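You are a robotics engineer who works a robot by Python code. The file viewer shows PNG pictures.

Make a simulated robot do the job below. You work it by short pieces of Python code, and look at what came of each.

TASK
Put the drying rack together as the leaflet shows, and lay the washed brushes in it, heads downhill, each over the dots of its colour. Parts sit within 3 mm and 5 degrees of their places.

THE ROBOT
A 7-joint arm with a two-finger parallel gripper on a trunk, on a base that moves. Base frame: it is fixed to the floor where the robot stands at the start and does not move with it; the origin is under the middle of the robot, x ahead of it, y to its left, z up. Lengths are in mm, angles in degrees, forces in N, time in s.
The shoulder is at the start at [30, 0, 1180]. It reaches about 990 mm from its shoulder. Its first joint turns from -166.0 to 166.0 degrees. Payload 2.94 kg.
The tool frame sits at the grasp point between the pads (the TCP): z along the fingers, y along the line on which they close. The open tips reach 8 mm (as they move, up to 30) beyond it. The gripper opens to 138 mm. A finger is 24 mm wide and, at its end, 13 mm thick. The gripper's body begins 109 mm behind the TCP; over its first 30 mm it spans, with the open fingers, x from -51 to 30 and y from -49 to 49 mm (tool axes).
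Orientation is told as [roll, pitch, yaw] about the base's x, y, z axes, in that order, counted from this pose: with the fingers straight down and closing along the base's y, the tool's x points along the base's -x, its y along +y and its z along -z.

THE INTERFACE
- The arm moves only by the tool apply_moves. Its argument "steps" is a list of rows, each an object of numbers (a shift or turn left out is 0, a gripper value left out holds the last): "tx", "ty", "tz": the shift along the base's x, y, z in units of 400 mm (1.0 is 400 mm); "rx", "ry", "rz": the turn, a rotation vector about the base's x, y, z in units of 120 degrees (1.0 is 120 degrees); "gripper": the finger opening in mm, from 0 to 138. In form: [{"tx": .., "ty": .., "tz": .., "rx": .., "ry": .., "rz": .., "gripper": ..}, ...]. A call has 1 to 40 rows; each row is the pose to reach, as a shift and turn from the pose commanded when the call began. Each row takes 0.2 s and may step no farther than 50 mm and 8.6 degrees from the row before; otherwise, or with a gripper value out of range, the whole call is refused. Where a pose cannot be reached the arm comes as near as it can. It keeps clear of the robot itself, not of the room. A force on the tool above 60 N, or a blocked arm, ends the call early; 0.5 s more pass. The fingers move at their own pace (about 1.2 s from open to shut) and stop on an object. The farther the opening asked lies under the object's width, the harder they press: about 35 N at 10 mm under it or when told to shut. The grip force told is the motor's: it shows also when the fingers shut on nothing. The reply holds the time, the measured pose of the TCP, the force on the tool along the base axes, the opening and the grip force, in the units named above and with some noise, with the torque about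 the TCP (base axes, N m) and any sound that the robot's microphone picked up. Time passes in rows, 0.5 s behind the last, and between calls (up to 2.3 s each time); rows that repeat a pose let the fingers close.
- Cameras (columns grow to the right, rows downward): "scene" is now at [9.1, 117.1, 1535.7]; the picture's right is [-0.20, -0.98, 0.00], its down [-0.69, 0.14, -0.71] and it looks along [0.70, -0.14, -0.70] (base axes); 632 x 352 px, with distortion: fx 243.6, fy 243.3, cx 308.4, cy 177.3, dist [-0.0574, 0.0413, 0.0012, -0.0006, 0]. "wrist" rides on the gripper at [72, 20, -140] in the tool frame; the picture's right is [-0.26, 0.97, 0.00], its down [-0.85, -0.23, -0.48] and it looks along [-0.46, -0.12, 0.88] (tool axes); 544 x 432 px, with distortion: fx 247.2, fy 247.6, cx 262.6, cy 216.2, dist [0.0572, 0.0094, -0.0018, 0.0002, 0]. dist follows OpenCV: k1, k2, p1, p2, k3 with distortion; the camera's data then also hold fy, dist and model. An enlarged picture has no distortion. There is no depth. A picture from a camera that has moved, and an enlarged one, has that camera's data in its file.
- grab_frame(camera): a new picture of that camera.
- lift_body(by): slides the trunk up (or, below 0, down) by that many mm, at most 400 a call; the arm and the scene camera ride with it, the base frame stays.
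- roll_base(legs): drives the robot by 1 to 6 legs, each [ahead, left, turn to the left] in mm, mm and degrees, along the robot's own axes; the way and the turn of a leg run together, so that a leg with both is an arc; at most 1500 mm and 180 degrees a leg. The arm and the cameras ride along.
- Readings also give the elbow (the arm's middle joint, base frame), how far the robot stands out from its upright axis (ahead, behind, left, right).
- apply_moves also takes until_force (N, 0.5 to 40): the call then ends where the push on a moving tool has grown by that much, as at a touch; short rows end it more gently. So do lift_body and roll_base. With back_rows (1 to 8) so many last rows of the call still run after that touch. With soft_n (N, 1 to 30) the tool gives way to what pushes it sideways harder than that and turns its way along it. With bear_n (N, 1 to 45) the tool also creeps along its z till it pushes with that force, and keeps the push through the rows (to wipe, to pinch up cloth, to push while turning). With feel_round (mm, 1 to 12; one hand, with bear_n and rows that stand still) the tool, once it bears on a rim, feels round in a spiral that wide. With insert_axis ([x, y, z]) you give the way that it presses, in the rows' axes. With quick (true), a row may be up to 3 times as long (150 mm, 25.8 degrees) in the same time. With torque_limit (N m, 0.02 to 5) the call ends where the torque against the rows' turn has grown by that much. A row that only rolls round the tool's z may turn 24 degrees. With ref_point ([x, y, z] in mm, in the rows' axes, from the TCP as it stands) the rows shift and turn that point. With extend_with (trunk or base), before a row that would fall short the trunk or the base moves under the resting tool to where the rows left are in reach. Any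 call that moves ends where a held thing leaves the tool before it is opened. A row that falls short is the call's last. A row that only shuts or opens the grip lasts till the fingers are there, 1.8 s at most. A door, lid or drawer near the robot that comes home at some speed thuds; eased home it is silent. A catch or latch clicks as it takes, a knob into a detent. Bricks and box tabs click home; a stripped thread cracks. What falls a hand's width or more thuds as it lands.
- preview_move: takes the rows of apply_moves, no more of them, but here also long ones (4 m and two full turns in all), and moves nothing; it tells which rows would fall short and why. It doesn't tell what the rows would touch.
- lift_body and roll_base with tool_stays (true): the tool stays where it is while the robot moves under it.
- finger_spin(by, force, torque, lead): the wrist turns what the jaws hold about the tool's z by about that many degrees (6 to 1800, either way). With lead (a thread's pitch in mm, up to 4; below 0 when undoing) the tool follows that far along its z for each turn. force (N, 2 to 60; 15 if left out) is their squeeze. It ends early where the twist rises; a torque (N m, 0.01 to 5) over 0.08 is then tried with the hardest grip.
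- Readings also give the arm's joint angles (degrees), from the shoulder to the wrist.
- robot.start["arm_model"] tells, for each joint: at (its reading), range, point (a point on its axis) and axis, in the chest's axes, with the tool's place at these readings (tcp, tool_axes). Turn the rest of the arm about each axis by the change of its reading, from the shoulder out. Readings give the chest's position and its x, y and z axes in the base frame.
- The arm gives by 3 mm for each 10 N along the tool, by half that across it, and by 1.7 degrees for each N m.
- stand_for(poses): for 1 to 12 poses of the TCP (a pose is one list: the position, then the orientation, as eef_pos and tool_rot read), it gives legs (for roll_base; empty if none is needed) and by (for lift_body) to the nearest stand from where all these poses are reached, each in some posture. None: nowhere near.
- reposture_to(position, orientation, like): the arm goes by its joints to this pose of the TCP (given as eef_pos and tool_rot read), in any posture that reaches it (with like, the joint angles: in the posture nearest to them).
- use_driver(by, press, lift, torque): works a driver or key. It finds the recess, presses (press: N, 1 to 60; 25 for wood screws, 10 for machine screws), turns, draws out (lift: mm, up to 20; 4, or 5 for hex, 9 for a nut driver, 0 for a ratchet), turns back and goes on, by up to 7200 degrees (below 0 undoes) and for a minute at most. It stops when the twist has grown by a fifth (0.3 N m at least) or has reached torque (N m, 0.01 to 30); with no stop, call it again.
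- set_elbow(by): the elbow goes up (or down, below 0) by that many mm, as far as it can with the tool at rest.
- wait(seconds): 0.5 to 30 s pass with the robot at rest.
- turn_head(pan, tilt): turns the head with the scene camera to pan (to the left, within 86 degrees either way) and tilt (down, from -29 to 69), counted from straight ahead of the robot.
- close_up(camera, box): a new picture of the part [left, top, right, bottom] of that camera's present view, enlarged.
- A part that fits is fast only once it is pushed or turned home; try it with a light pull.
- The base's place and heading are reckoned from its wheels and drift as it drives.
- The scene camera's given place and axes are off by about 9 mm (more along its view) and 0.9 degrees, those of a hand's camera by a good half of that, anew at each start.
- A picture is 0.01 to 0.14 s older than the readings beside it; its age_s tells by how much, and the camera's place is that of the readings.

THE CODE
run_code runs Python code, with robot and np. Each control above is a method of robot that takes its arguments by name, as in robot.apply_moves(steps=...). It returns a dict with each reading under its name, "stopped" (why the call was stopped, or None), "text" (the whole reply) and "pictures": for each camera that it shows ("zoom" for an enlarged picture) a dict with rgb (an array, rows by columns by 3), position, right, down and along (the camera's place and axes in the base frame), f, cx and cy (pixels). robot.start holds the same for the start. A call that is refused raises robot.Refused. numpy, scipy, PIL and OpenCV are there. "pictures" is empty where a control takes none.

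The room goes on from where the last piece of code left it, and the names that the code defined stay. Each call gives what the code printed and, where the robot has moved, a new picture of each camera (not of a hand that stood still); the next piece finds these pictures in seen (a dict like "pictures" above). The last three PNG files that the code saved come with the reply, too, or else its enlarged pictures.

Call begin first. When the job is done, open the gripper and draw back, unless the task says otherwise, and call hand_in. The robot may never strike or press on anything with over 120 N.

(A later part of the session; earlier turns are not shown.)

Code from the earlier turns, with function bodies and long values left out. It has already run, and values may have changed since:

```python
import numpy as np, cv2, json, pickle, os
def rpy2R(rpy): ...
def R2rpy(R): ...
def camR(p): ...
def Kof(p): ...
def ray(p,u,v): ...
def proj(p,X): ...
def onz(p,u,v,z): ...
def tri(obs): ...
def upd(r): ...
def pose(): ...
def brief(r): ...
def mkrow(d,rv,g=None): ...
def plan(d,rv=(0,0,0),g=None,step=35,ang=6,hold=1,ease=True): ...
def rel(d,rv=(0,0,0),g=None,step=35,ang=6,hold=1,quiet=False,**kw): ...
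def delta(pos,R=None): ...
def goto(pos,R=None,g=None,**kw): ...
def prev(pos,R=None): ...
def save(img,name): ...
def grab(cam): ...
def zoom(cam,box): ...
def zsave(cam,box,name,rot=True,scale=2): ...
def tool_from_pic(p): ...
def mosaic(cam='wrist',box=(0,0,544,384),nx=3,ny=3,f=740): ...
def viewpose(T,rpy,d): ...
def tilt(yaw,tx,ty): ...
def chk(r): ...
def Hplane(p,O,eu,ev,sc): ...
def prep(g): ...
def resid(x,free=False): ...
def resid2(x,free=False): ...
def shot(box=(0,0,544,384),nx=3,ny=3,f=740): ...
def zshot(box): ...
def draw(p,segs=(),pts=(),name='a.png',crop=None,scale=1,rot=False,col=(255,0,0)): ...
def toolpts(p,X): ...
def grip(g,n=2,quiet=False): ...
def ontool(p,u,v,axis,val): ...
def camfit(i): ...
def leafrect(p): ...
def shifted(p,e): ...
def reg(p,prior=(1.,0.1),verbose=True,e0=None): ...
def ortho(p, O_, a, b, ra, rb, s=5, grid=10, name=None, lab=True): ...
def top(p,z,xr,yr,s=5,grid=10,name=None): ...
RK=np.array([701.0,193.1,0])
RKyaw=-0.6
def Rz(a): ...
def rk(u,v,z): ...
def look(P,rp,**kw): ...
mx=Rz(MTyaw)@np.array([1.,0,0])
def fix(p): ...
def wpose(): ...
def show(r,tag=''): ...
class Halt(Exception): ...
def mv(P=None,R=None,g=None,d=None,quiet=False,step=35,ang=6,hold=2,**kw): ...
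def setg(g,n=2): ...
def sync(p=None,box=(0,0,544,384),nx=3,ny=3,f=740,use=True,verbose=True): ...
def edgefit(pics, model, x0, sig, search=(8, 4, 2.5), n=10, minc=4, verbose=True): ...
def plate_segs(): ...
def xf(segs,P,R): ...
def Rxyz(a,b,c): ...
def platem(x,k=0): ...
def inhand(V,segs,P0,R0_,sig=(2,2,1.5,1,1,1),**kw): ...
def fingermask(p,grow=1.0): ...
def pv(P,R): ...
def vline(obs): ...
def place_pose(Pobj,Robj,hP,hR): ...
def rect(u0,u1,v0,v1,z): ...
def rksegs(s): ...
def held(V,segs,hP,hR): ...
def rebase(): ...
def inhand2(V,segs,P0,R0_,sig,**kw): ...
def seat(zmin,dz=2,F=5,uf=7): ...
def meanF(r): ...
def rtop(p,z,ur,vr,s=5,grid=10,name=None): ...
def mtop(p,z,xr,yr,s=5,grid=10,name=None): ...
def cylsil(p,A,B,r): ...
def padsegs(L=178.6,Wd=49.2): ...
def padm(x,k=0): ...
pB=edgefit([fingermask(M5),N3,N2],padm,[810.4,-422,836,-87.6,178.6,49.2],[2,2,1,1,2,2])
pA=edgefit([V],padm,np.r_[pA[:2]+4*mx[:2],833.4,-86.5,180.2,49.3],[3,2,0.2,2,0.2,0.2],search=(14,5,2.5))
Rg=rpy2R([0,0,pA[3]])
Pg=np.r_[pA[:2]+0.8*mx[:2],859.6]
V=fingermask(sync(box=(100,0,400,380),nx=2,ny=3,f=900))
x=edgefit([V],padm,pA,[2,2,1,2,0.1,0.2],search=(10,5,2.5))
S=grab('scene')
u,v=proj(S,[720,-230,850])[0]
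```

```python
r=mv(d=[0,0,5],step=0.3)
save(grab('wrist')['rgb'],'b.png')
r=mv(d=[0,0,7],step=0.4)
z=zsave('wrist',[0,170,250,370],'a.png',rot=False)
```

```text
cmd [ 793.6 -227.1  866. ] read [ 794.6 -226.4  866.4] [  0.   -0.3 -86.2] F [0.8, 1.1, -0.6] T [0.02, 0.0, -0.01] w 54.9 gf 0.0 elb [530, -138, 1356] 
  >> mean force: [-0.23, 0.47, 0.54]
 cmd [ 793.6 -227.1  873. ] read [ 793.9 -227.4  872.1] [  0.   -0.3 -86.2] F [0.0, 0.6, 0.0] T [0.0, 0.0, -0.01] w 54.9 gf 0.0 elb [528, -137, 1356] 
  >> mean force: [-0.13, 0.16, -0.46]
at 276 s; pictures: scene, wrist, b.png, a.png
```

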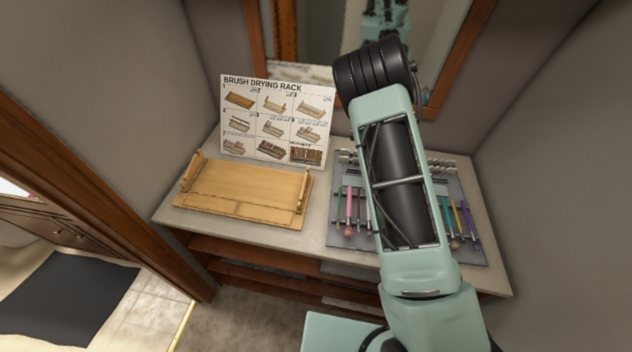

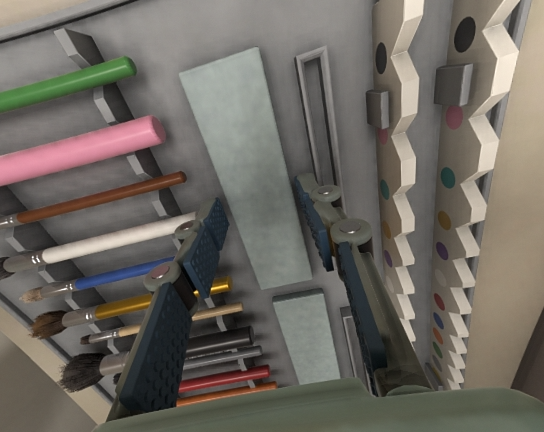

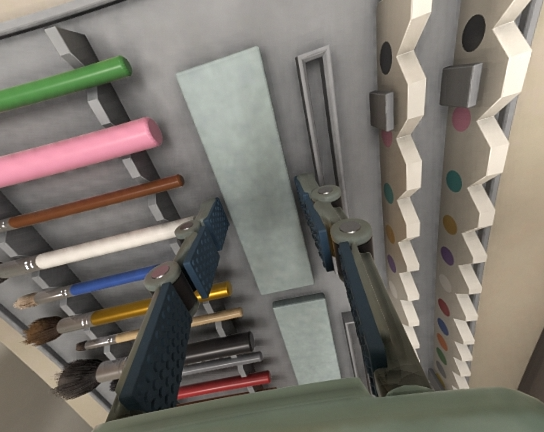

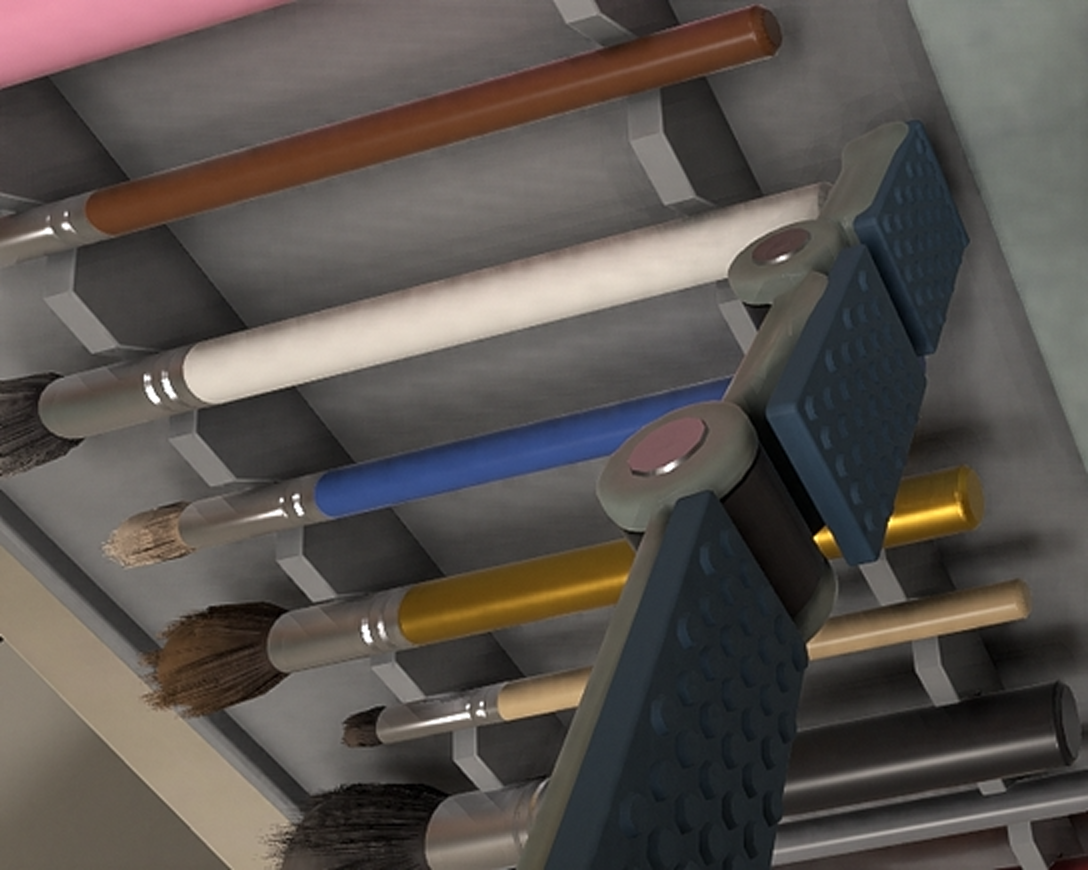

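```python
pAc=np.array([793.3,-227.4,833.3]);al=Rz(-86.5)@np.array([1.,0,0])
Pg=pAc+22*al+0.7*mx
mv(np.r_[Pg[:2],875],Rg,g=54,step=8,quiet=True)
r=mv(np.r_[Pg[:2],863.3],Rg,step=2,until_force=2.5)
V=fingermask(sync(box=(0,0,400,380),nx=3,ny=3,f=800))
x=edgefit([V],padm,np.r_[pAc,-86.5,180.1,49.3],[2,2,1,2,0.1,0.2],search=(10,5,2.5));draw(V,padm(x),name='a.png');
print(V['Rt'].T@(x[:3]-V['tcp']))
```

```text
cmd [ 795.3 -249.3  863.3] read [ 795.7 -248.8  864.5] [ -0.1   0.4 -86.4] F [0.2, 0.2, -0.5] T [0.01, -0.02, -0.01] w 54.4 gf 0.0 elb [539, -154, 1353] 
  >> mean force: [-0.02, -0.01, 0.41]
reg failed 0
nosync pic-cmd [ 0.86 -0.02 -0.2 ] eef-cmd [0.38 0.44 1.32] [ 0.38  0.01 -0.03]
fit [793.28, -226.9, 833.49, -86.59, 180.11, 49.24] sd [0.05, 0.05, 0.12, 0.05, 0.1, 0.07] n 36 inl 35 med 0.12
[22.19 -1.13 30.33]
at 280 s; pictures: scene, wrist, a.png
```

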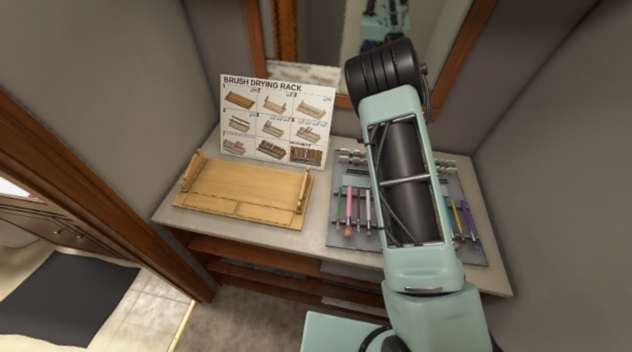

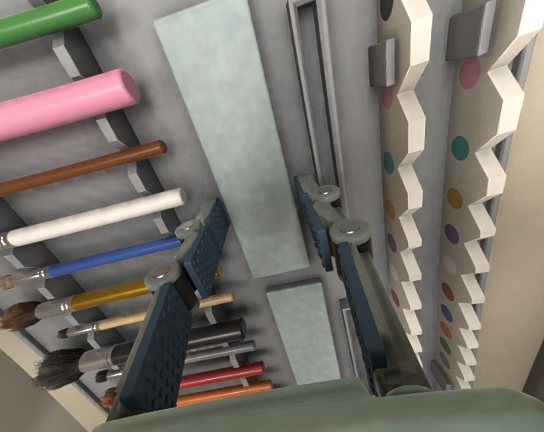

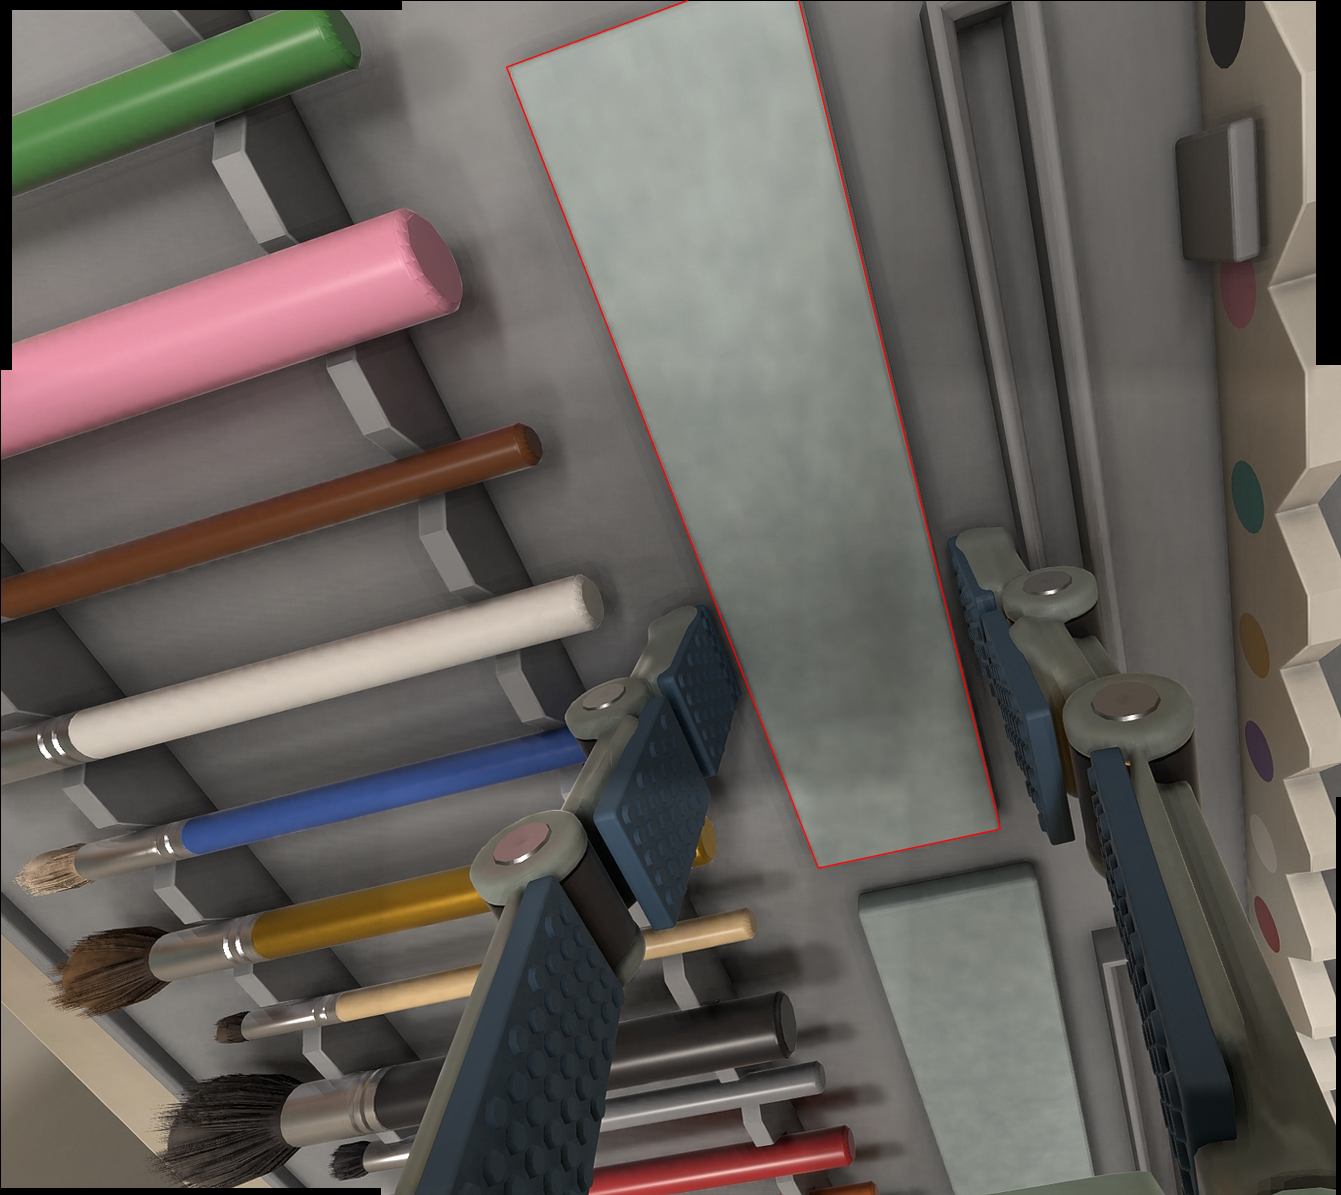

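```python
setg(47.5)
r=mv(d=4*mx,step=1,until_force=4)
setg(52.5)
r=mv(d=[0,0,-3.2],step=1,until_force=3)
V=fingermask(sync(box=(0,0,400,380),nx=3,ny=3,f=800))
x=edgefit([V],padm,np.r_[pAc+3*mx,-86.5,180.1,49.3],[3,2,1,2,0.1,0.2],search=(10,5,2.5));draw(V,padm(x),name='a.png');
print(V['Rt'].T@(x[:3]-V['tcp']))
```

```text
grip cmd [ 795.8 -249.2  863.7] read [ 795.7 -248.9  864.6] [ -0.1   0.4 -86.4] F [0.4, 0.3, -0.9] T [0.0, -0.03, 0.01] w 50.0 gf 7.5 elb [539, -154, 1353] 
  >> mean force: [-0.13, -0.15, 0.19]
 cmd [ 799.7 -248.9  863.7] read [ 799.8 -246.6  863.9] [ -0.2   0.3 -86.2] F [-0.6, 0.6, 2.3] T [0.02, 0.0, 0.04] w 50.0 gf 7.0 elb [540, -155, 1349] 
  >> mean force: [-0.71, 0.44, 2.51]
grip cmd [ 799.7 -248.9  863.7] read [ 798.4 -247.8  862. ] [ -0.3   0.3 -86.8] F [0.1, 0.3, 0.2] T [-0.02, -0.04, 0.04] w 52.6 gf 0.2 elb [540, -155, 1349] 
  >> mean force: [-0.49, -0.03, 0.87]
 cmd [ 798.3 -246.4  860.1] read [ 798.3 -246.4  860.1] [ -0.3   0.3 -86.8] F [-1.0, -0.3, -0.3] T [-0.01, 0.01, 0.01] w 52.6 gf 0.0 elb [540, -153, 1346] STOP stopped in row 5: the force on the tool changed by as much as was asked; the commanded pose now lies on the row's line, as far along as the tool got
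  >> stopped in row 5: the force on the tool changed by as much as was asked; the commanded pose now lies on the row's line, as far along as the tool got
reg failed 0
nosync pic-cmd [ 2.33 -2.73 -0.72] eef-cmd [0. 0. 0.] [ 0.08 -0.35  0.01]
fit [797.26, -225.39, 833.34, -86.34, 180.1, 49.28] sd [0.05, 0.07, 0.13, 0.06, 0.1, 0.07] n 35 inl 32 med 0.12
[21.8  -0.65 26.69]
at 284 s; pictures: scene, wrist, a.png
```

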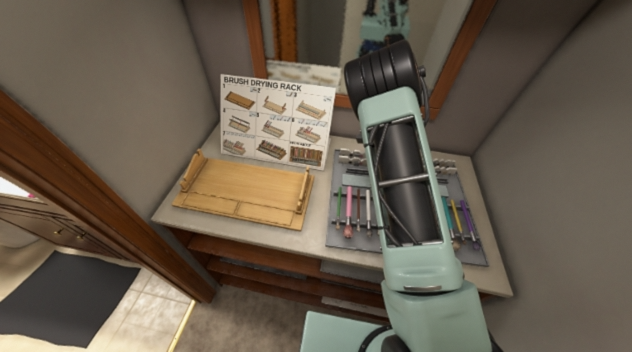

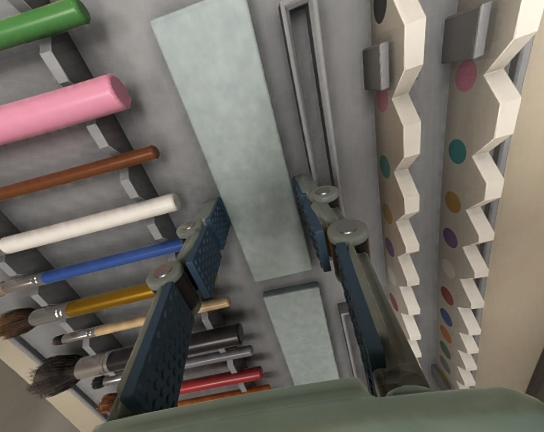

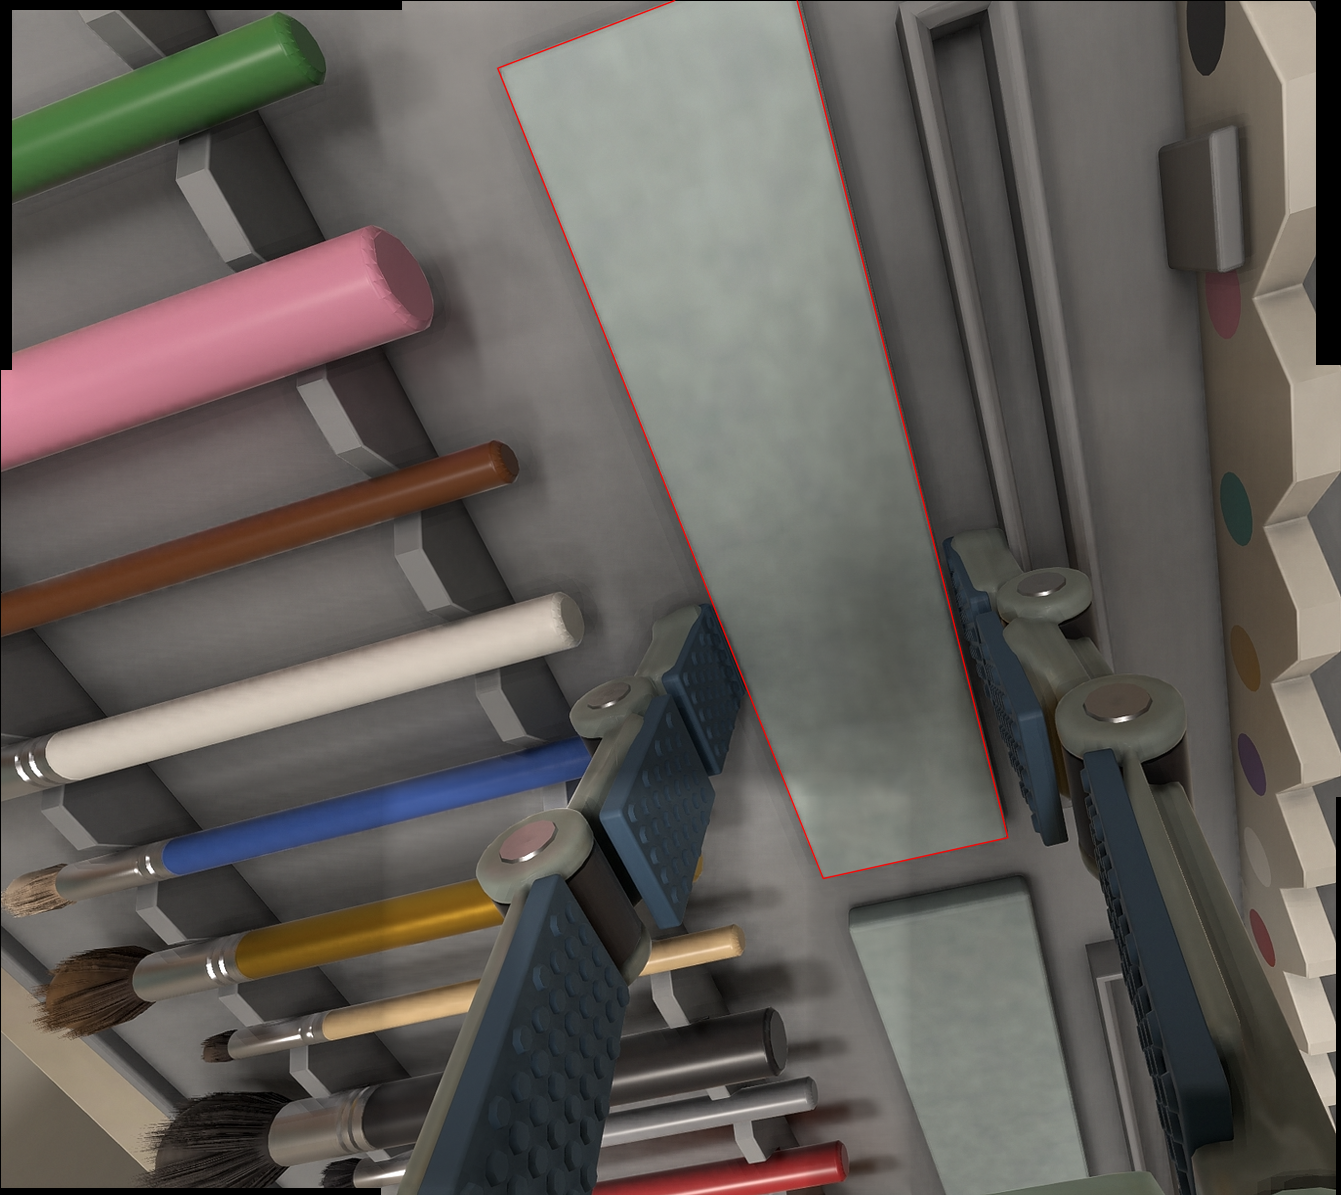

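```python
setg(43,3)
Vp=fingermask(sync(box=(100,0,400,380),nx=2,ny=3,f=900));hRp=Vp['Rt'].T@Rz(x[3])
mv(d=[0,0,12],step=3)
mv(d=[0,0,90],step=20,quiet=True)
V=fingermask(sync(box=(100,0,400,380),nx=2,ny=3,f=900))
hPp,hR,sg=inhand(V,padsegs(180.1,49.3),[21.8,-0.5,26.7],hRp,sig=(2,2,1,0.5,0.5,1),search=(10,5,2.5))
draw(V,sg,name='a.png');
```

```text
grip cmd [ 799.1 -247.3  859.9] read [ 798.3 -246.4  860.2] [ -0.3   0.3 -86.8] F [0.4, 0.3, -0.1] T [-0.06, 0.0, 0.03] w 50.0 gf 19.5 elb [540, -153, 1346] 
  >> mean force: [-0.14, -0.12, 0.28]
reg failed 0
nosync pic-cmd [ 1.6  -1.81 -0.39] eef-cmd [-0.78  0.91  0.34] [ 0.01 -0.02 -0.  ]
 cmd [ 799.4 -247.6  871.9] read [ 800.1 -247.5  872.5] [ -0.3   0.3 -86.8] F [-0.2, -0.2, -0.3] T [0.0, 0.0, 0.0] w 50.0 gf 20.1 elb [536, -154, 1356] 
  >> mean force: [0.38, -0.02, -0.59]
reg failed 0
nosync pic-cmd [ 0.48  0.35 -0.76] eef-cmd [ 1.45  0.31 -0.14] [-0.15  0.07 -0.06]
fit [21.99, -0.86, 26.63, 0.35, -0.05, 0.11] sd [0.1, 0.05, 0.14, 0.36, 0.16, 0.06] n 32 inl 31 med 0.17
at 290 s; pictures: scene, wrist, a.png
```

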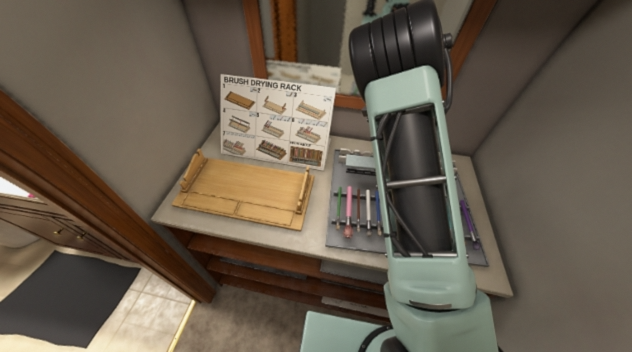

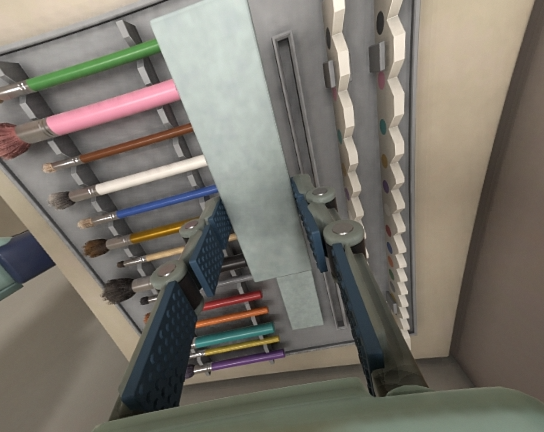

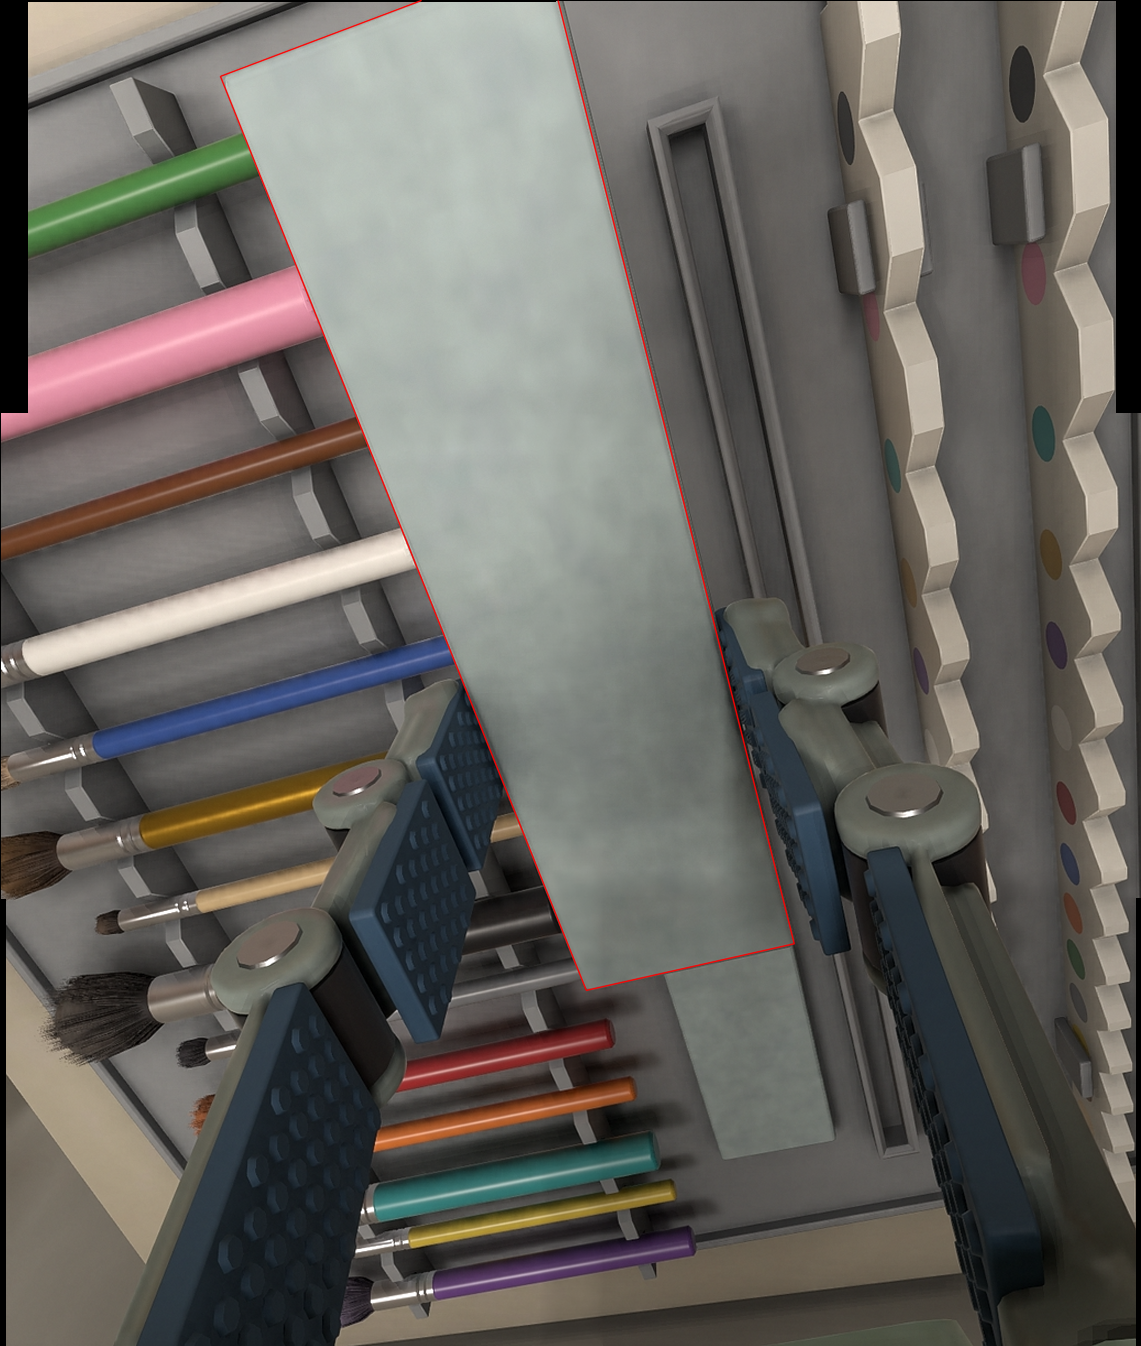

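```python
Pt,Rt=place_pose(rk(-100,95.8,839),Rz(RKyaw-90),hPp,hR);print(Pt,R2rpy(Rt))
mv([640,-100,975],Rt,quiet=True)
mv(Pt+[0,0,100],Rt,quiet=True)
mv(Pt+[0,0,14],Rt,step=15)
V=fingermask(sync(box=(60,0,544,380),nx=3,ny=3,f=800))
frL=rksegs(rect(-128.7,-71.5,2.3,189.2,837));frR=rksegs(rect(-128.7,-71.5,-189.7,-2.8,837))
draw(V,list(frL)+list(frR)+list(held(V,padsegs(180.1,49.3),hPp,hR)),name='a.png');
```

```text
[602.29 267.75 865.48] [  0.43   0.41 -90.97]
 cmd [602.3 267.8 879.5] read [601.9 267.9 879.9] [  0.4   0.7 -91. ] F [0.7, -0.5, -0.4] T [-0.04, -0.01, 0.0] w 50.0 gf 19.9 elb [361, 57, 1304] 
  >> mean force: [0.28, -0.62, -0.92]
reg failed 0
nosync pic-cmd [ 1.16 -1.13 -0.93] eef-cmd [-0.31  0.03  0.45] [ 0.26 -0.13  0.04]
at 299 s; pictures: scene, wrist, a.png
```

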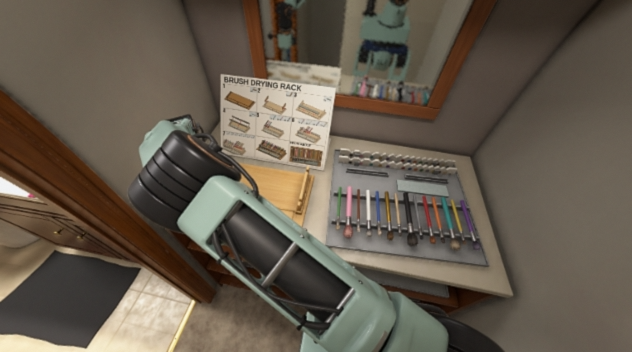

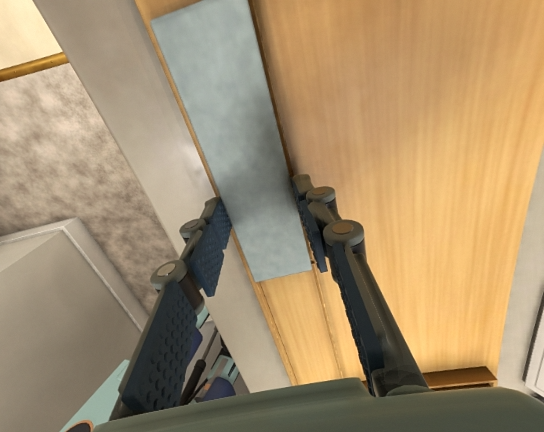

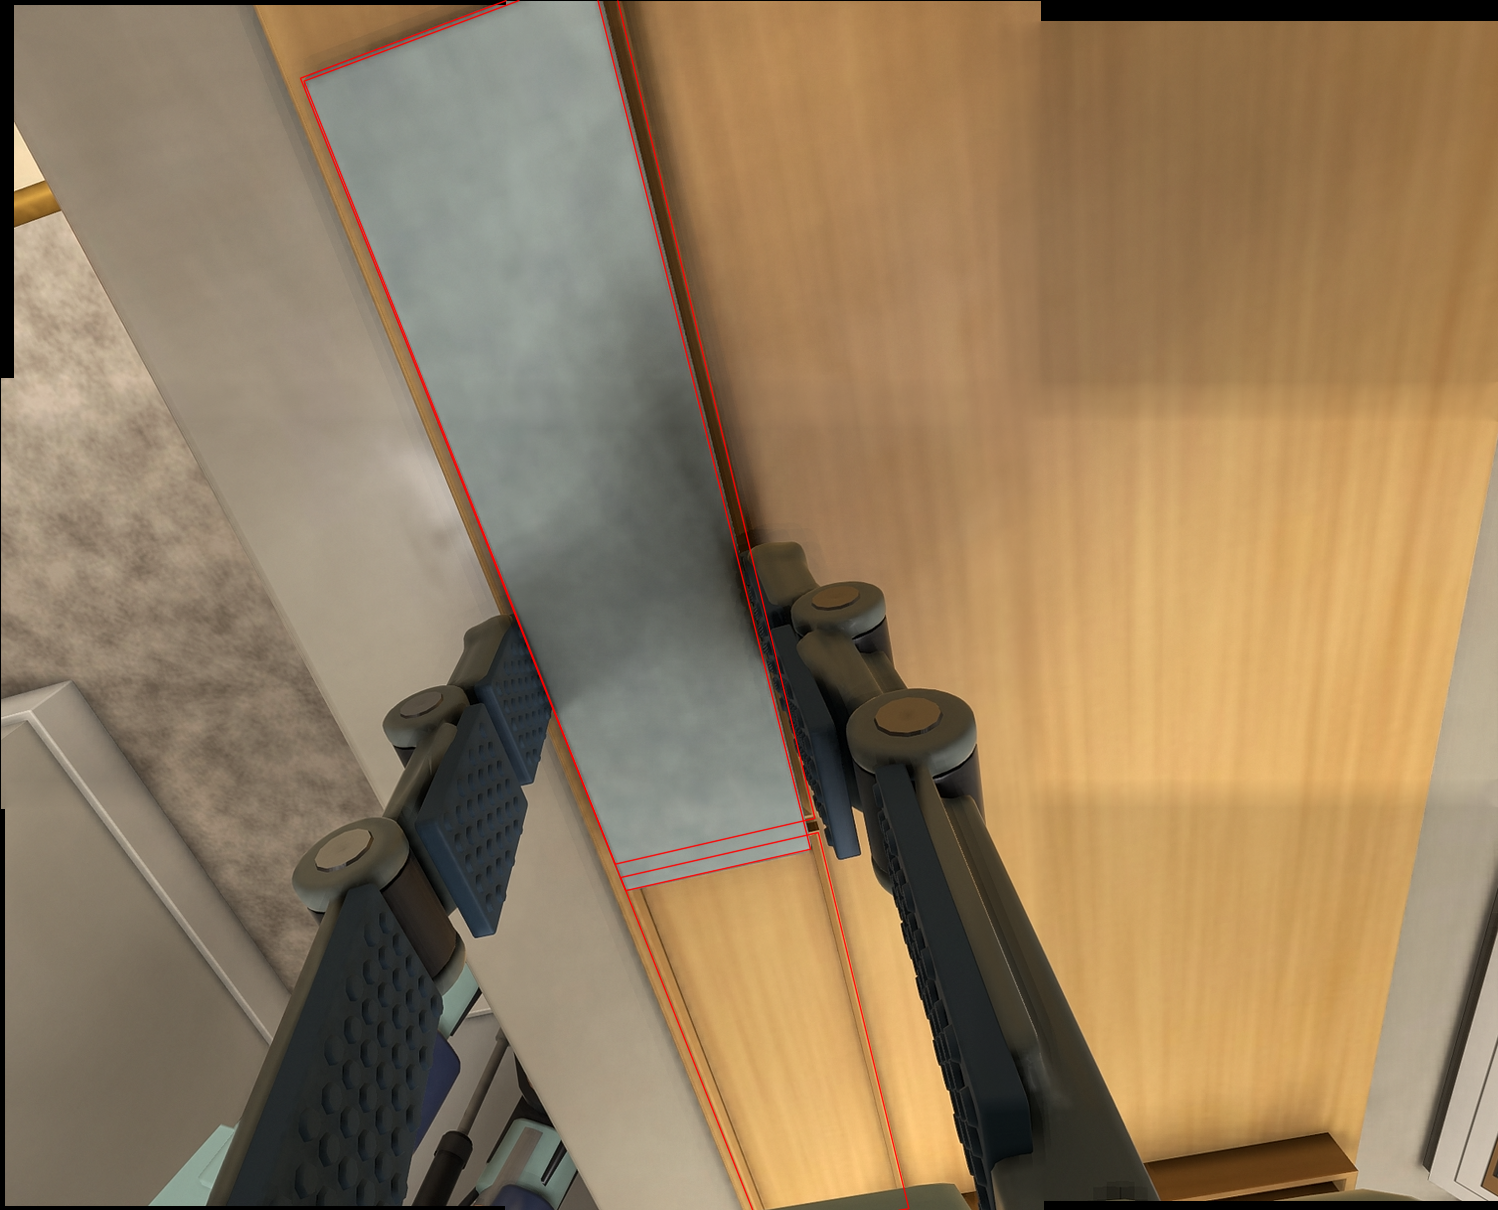

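```python
base=rksegs(rect(-137,92.5,-223.5,223.5,832))
a=draw(V,list(frL)+list(frR)+list(base),name=None,crop=(230,0,430,200),scale=4);b=draw(V,list(frL)+list(frR)+list(base),name=None,crop=(590,780,890,980),scale=4)
save(np.hstack([a,b]),'a.png')
```

```text
at 299 s; pictures: a.png
```

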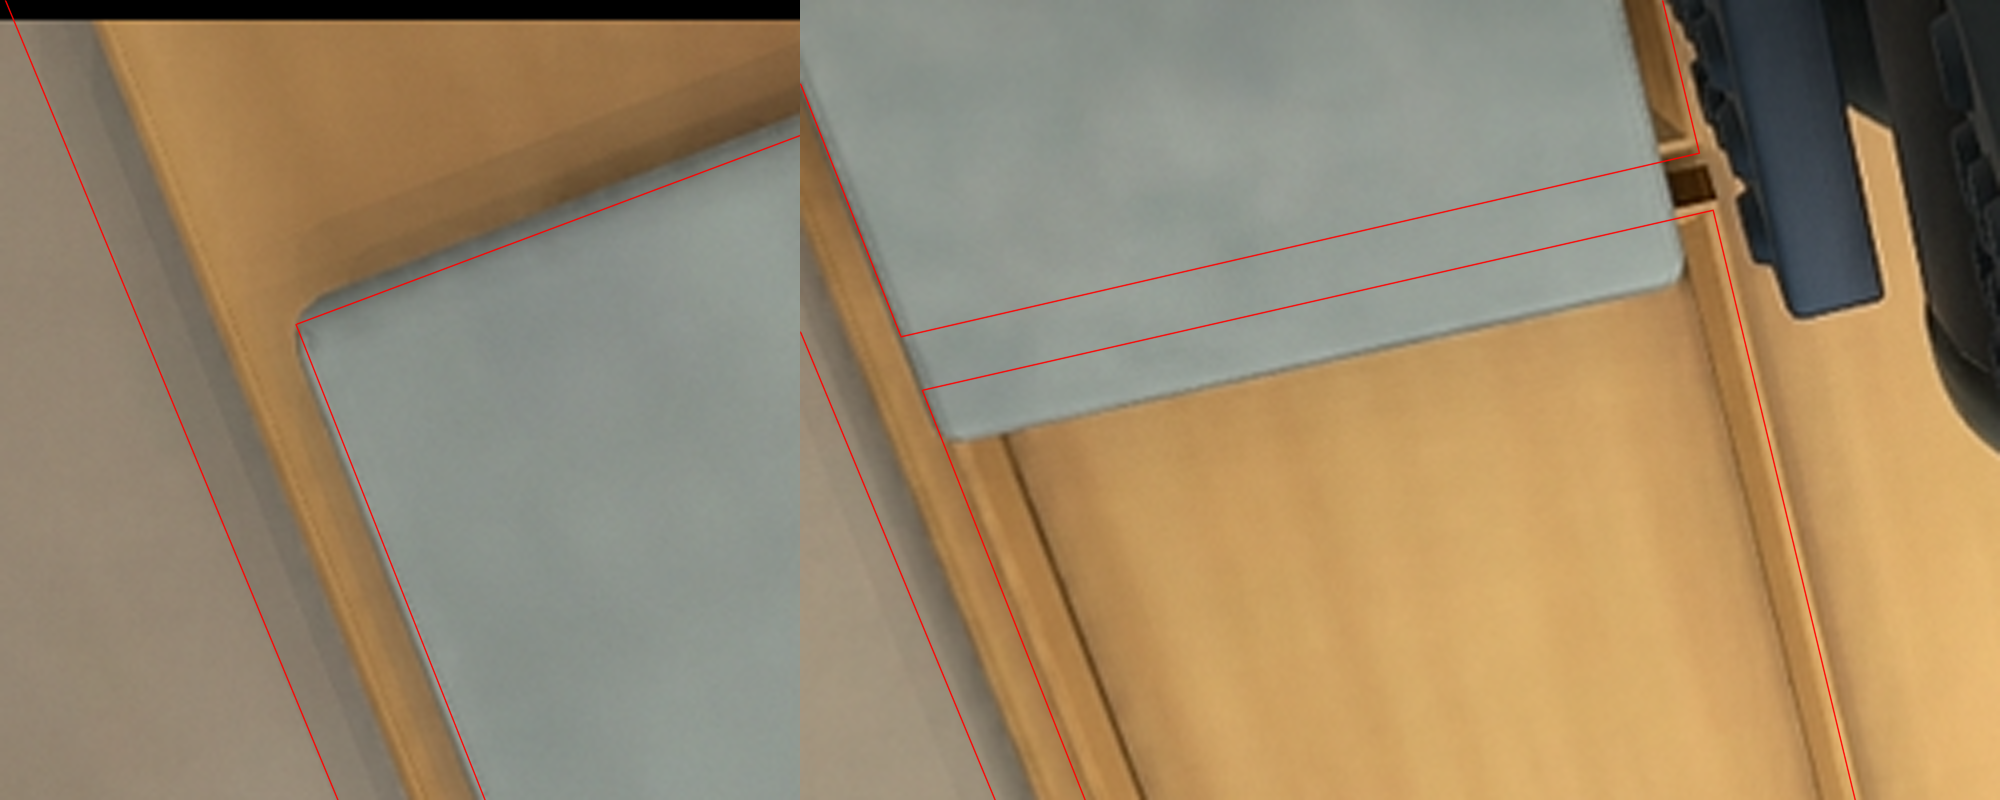

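```python
mv(Pt+[0,0.3,7],Rt,step=3,quiet=True)
r=seat(Pt[2]-2,dz=1.5,F=1.5,uf=5)
V=fingermask(sync(box=(60,0,544,380),nx=3,ny=3,f=800))
draw(V,list(frL)+list(frR),name='a.png',crop=(200,0,1000,1000));
```

```text
z 871.0 read [600.2 269.3 871. ] [  0.1   0.1 -90.8] F [ 0.    0.17 -0.53] T [0.02, -0.02, 0.0] 
z 869.5 read [600.8 269.  870.3] [  0.    0.1 -90.8] F [ 0.31  0.   -0.76] T [-0.07, -0.01, 0.02] 
z 868.0 read [602.5 268.4 868. ] [  0.1   0.2 -90.9] F [-0.02 -0.26  1.5 ] T [-0.02, -0.06, 0.01] 
z 866.5 read [602.5 268.4 868. ] [  0.1   0.2 -90.9] F [-0.34 -0.07  4.05] T [-0.02, -0.1, -0.01] 
reg failed 0
nosync pic-cmd [-0.29 -0.3   2.2 ] eef-cmd [0.2  0.34 1.55] [-0.35  0.08  0.07]
at 305 s; pictures: scene, wrist, a.png
```

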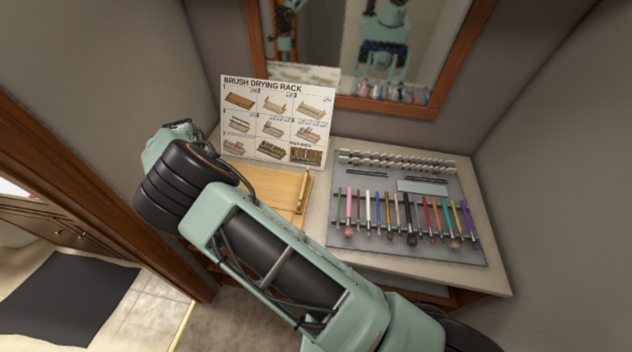

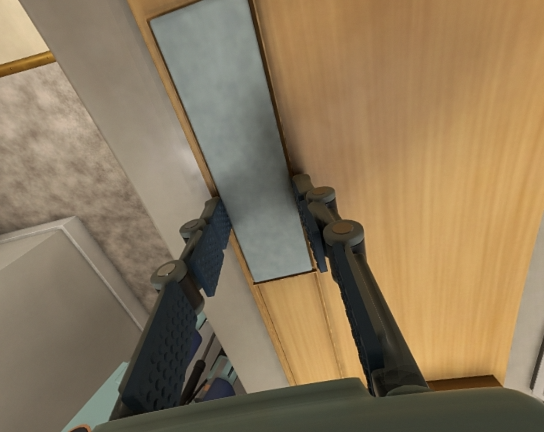

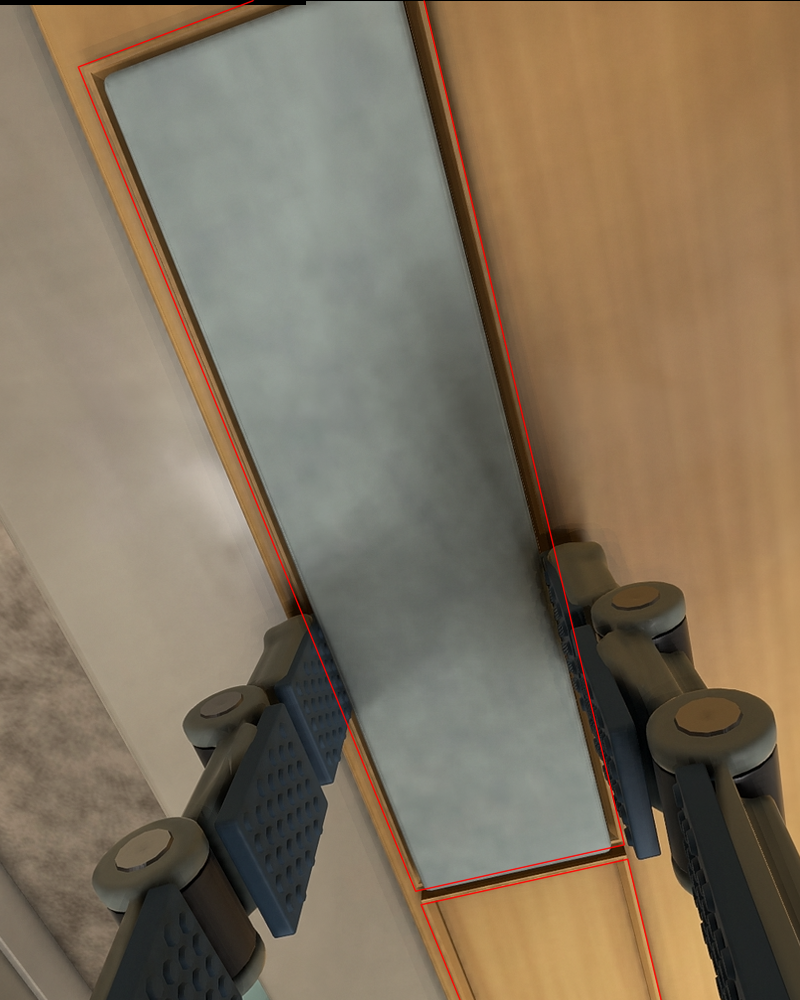

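```python
mv(d=[0,0,2.2],hold=2)
setg(60)
mv(d=[0,0,60],step=12,quiet=True)
V=fingermask(sync(box=(60,0,544,380),nx=3,ny=3,f=800))
x=edgefit([V],padm,np.r_[rk(-100,95.8,839),-90.6,180.1,49.3],[2,2,2,2,0.1,0.2],search=(6,4,2.5));print(Rz(-RKyaw)@(x[:3]-RK))
draw(V,list(frL)+list(frR),name='a.png',crop=(200,0,1000,1000));
mv([620,260,975],quiet=True)
mv([640,-100,975],g=0,quiet=True)
mv([pB[0],pB[1],960],[0,0,-87.5],quiet=True)
mv([pB[0],pB[1],873],step=20)
V=fingermask(sync(box=(100,0,400,380),nx=2,ny=3,f=900))
x=edgefit([V],padm,np.r_[pB[:2],833.3,pB[3],180.1,49.3],[3,3,0.3,1,0.2,0.2],search=(12,5,2.5));draw(V,padm(x),name='b.png');
```

```text
cmd [602.3 268.1 869.9] read [602.5 268.3 868.1] [  0.    0.2 -90.9] F [0.2, -0.4, 0.6] T [0.0, -0.02, 0.0] w 50.0 gf 19.1 elb [359, 60, 1288] 
  >> mean force: [0.06, 0.09, 0.67]
grip cmd [602.3 268.1 869.9] read [602.5 268.2 868. ] [  0.    0.1 -90.9] F [-0.5, -1.3, -0.4] T [0.01, 0.02, 0.0] w 60.0 gf 0.0 elb [359, 60, 1288] 
  >> mean force: [-0.16, -0.25, 0.36]
reg n 22 e [0.61, -0.42, -1.17, -0.03, 0.02, 0.09] rms 0.09
sync d [ 0.37 -0.73 -1.29] [-0.09  0.2  -0.03]
fit [602.27, 289.28, 839.25, -90.67, 180.1, 49.82] sd [0.05, 0.05, 0.17, 0.06, 0.1, 0.09] n 40 inl 40 med 0.05
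[-99.73  95.14 839.25]
 cmd [ 810.8 -422.8  873. ] read [ 809.4 -420.9  874.6] [  0.    0.3 -87.5] F [-0.2, -0.3, 0.2] T [-0.02, -0.01, 0.0] w 0.0 gf 28.1 elb [566, -254, 1333] 
  >> mean force: [0.03, 0.09, 0.04]
reg failed 0
nosync pic-cmd [-1.88  0.83  0.21] eef-cmd [-1.32  1.87  1.73] [ 0.33 -0.17  0.05]
fit [808.87, -423.83, 833.26, -87.53, 180.08, 49.29] sd [0.08, 0.09, 0.21, 0.08, 0.18, 0.09] n 26 inl 25 med 0.1
at 319 s; pictures: scene, wrist, a.png, b.png
```

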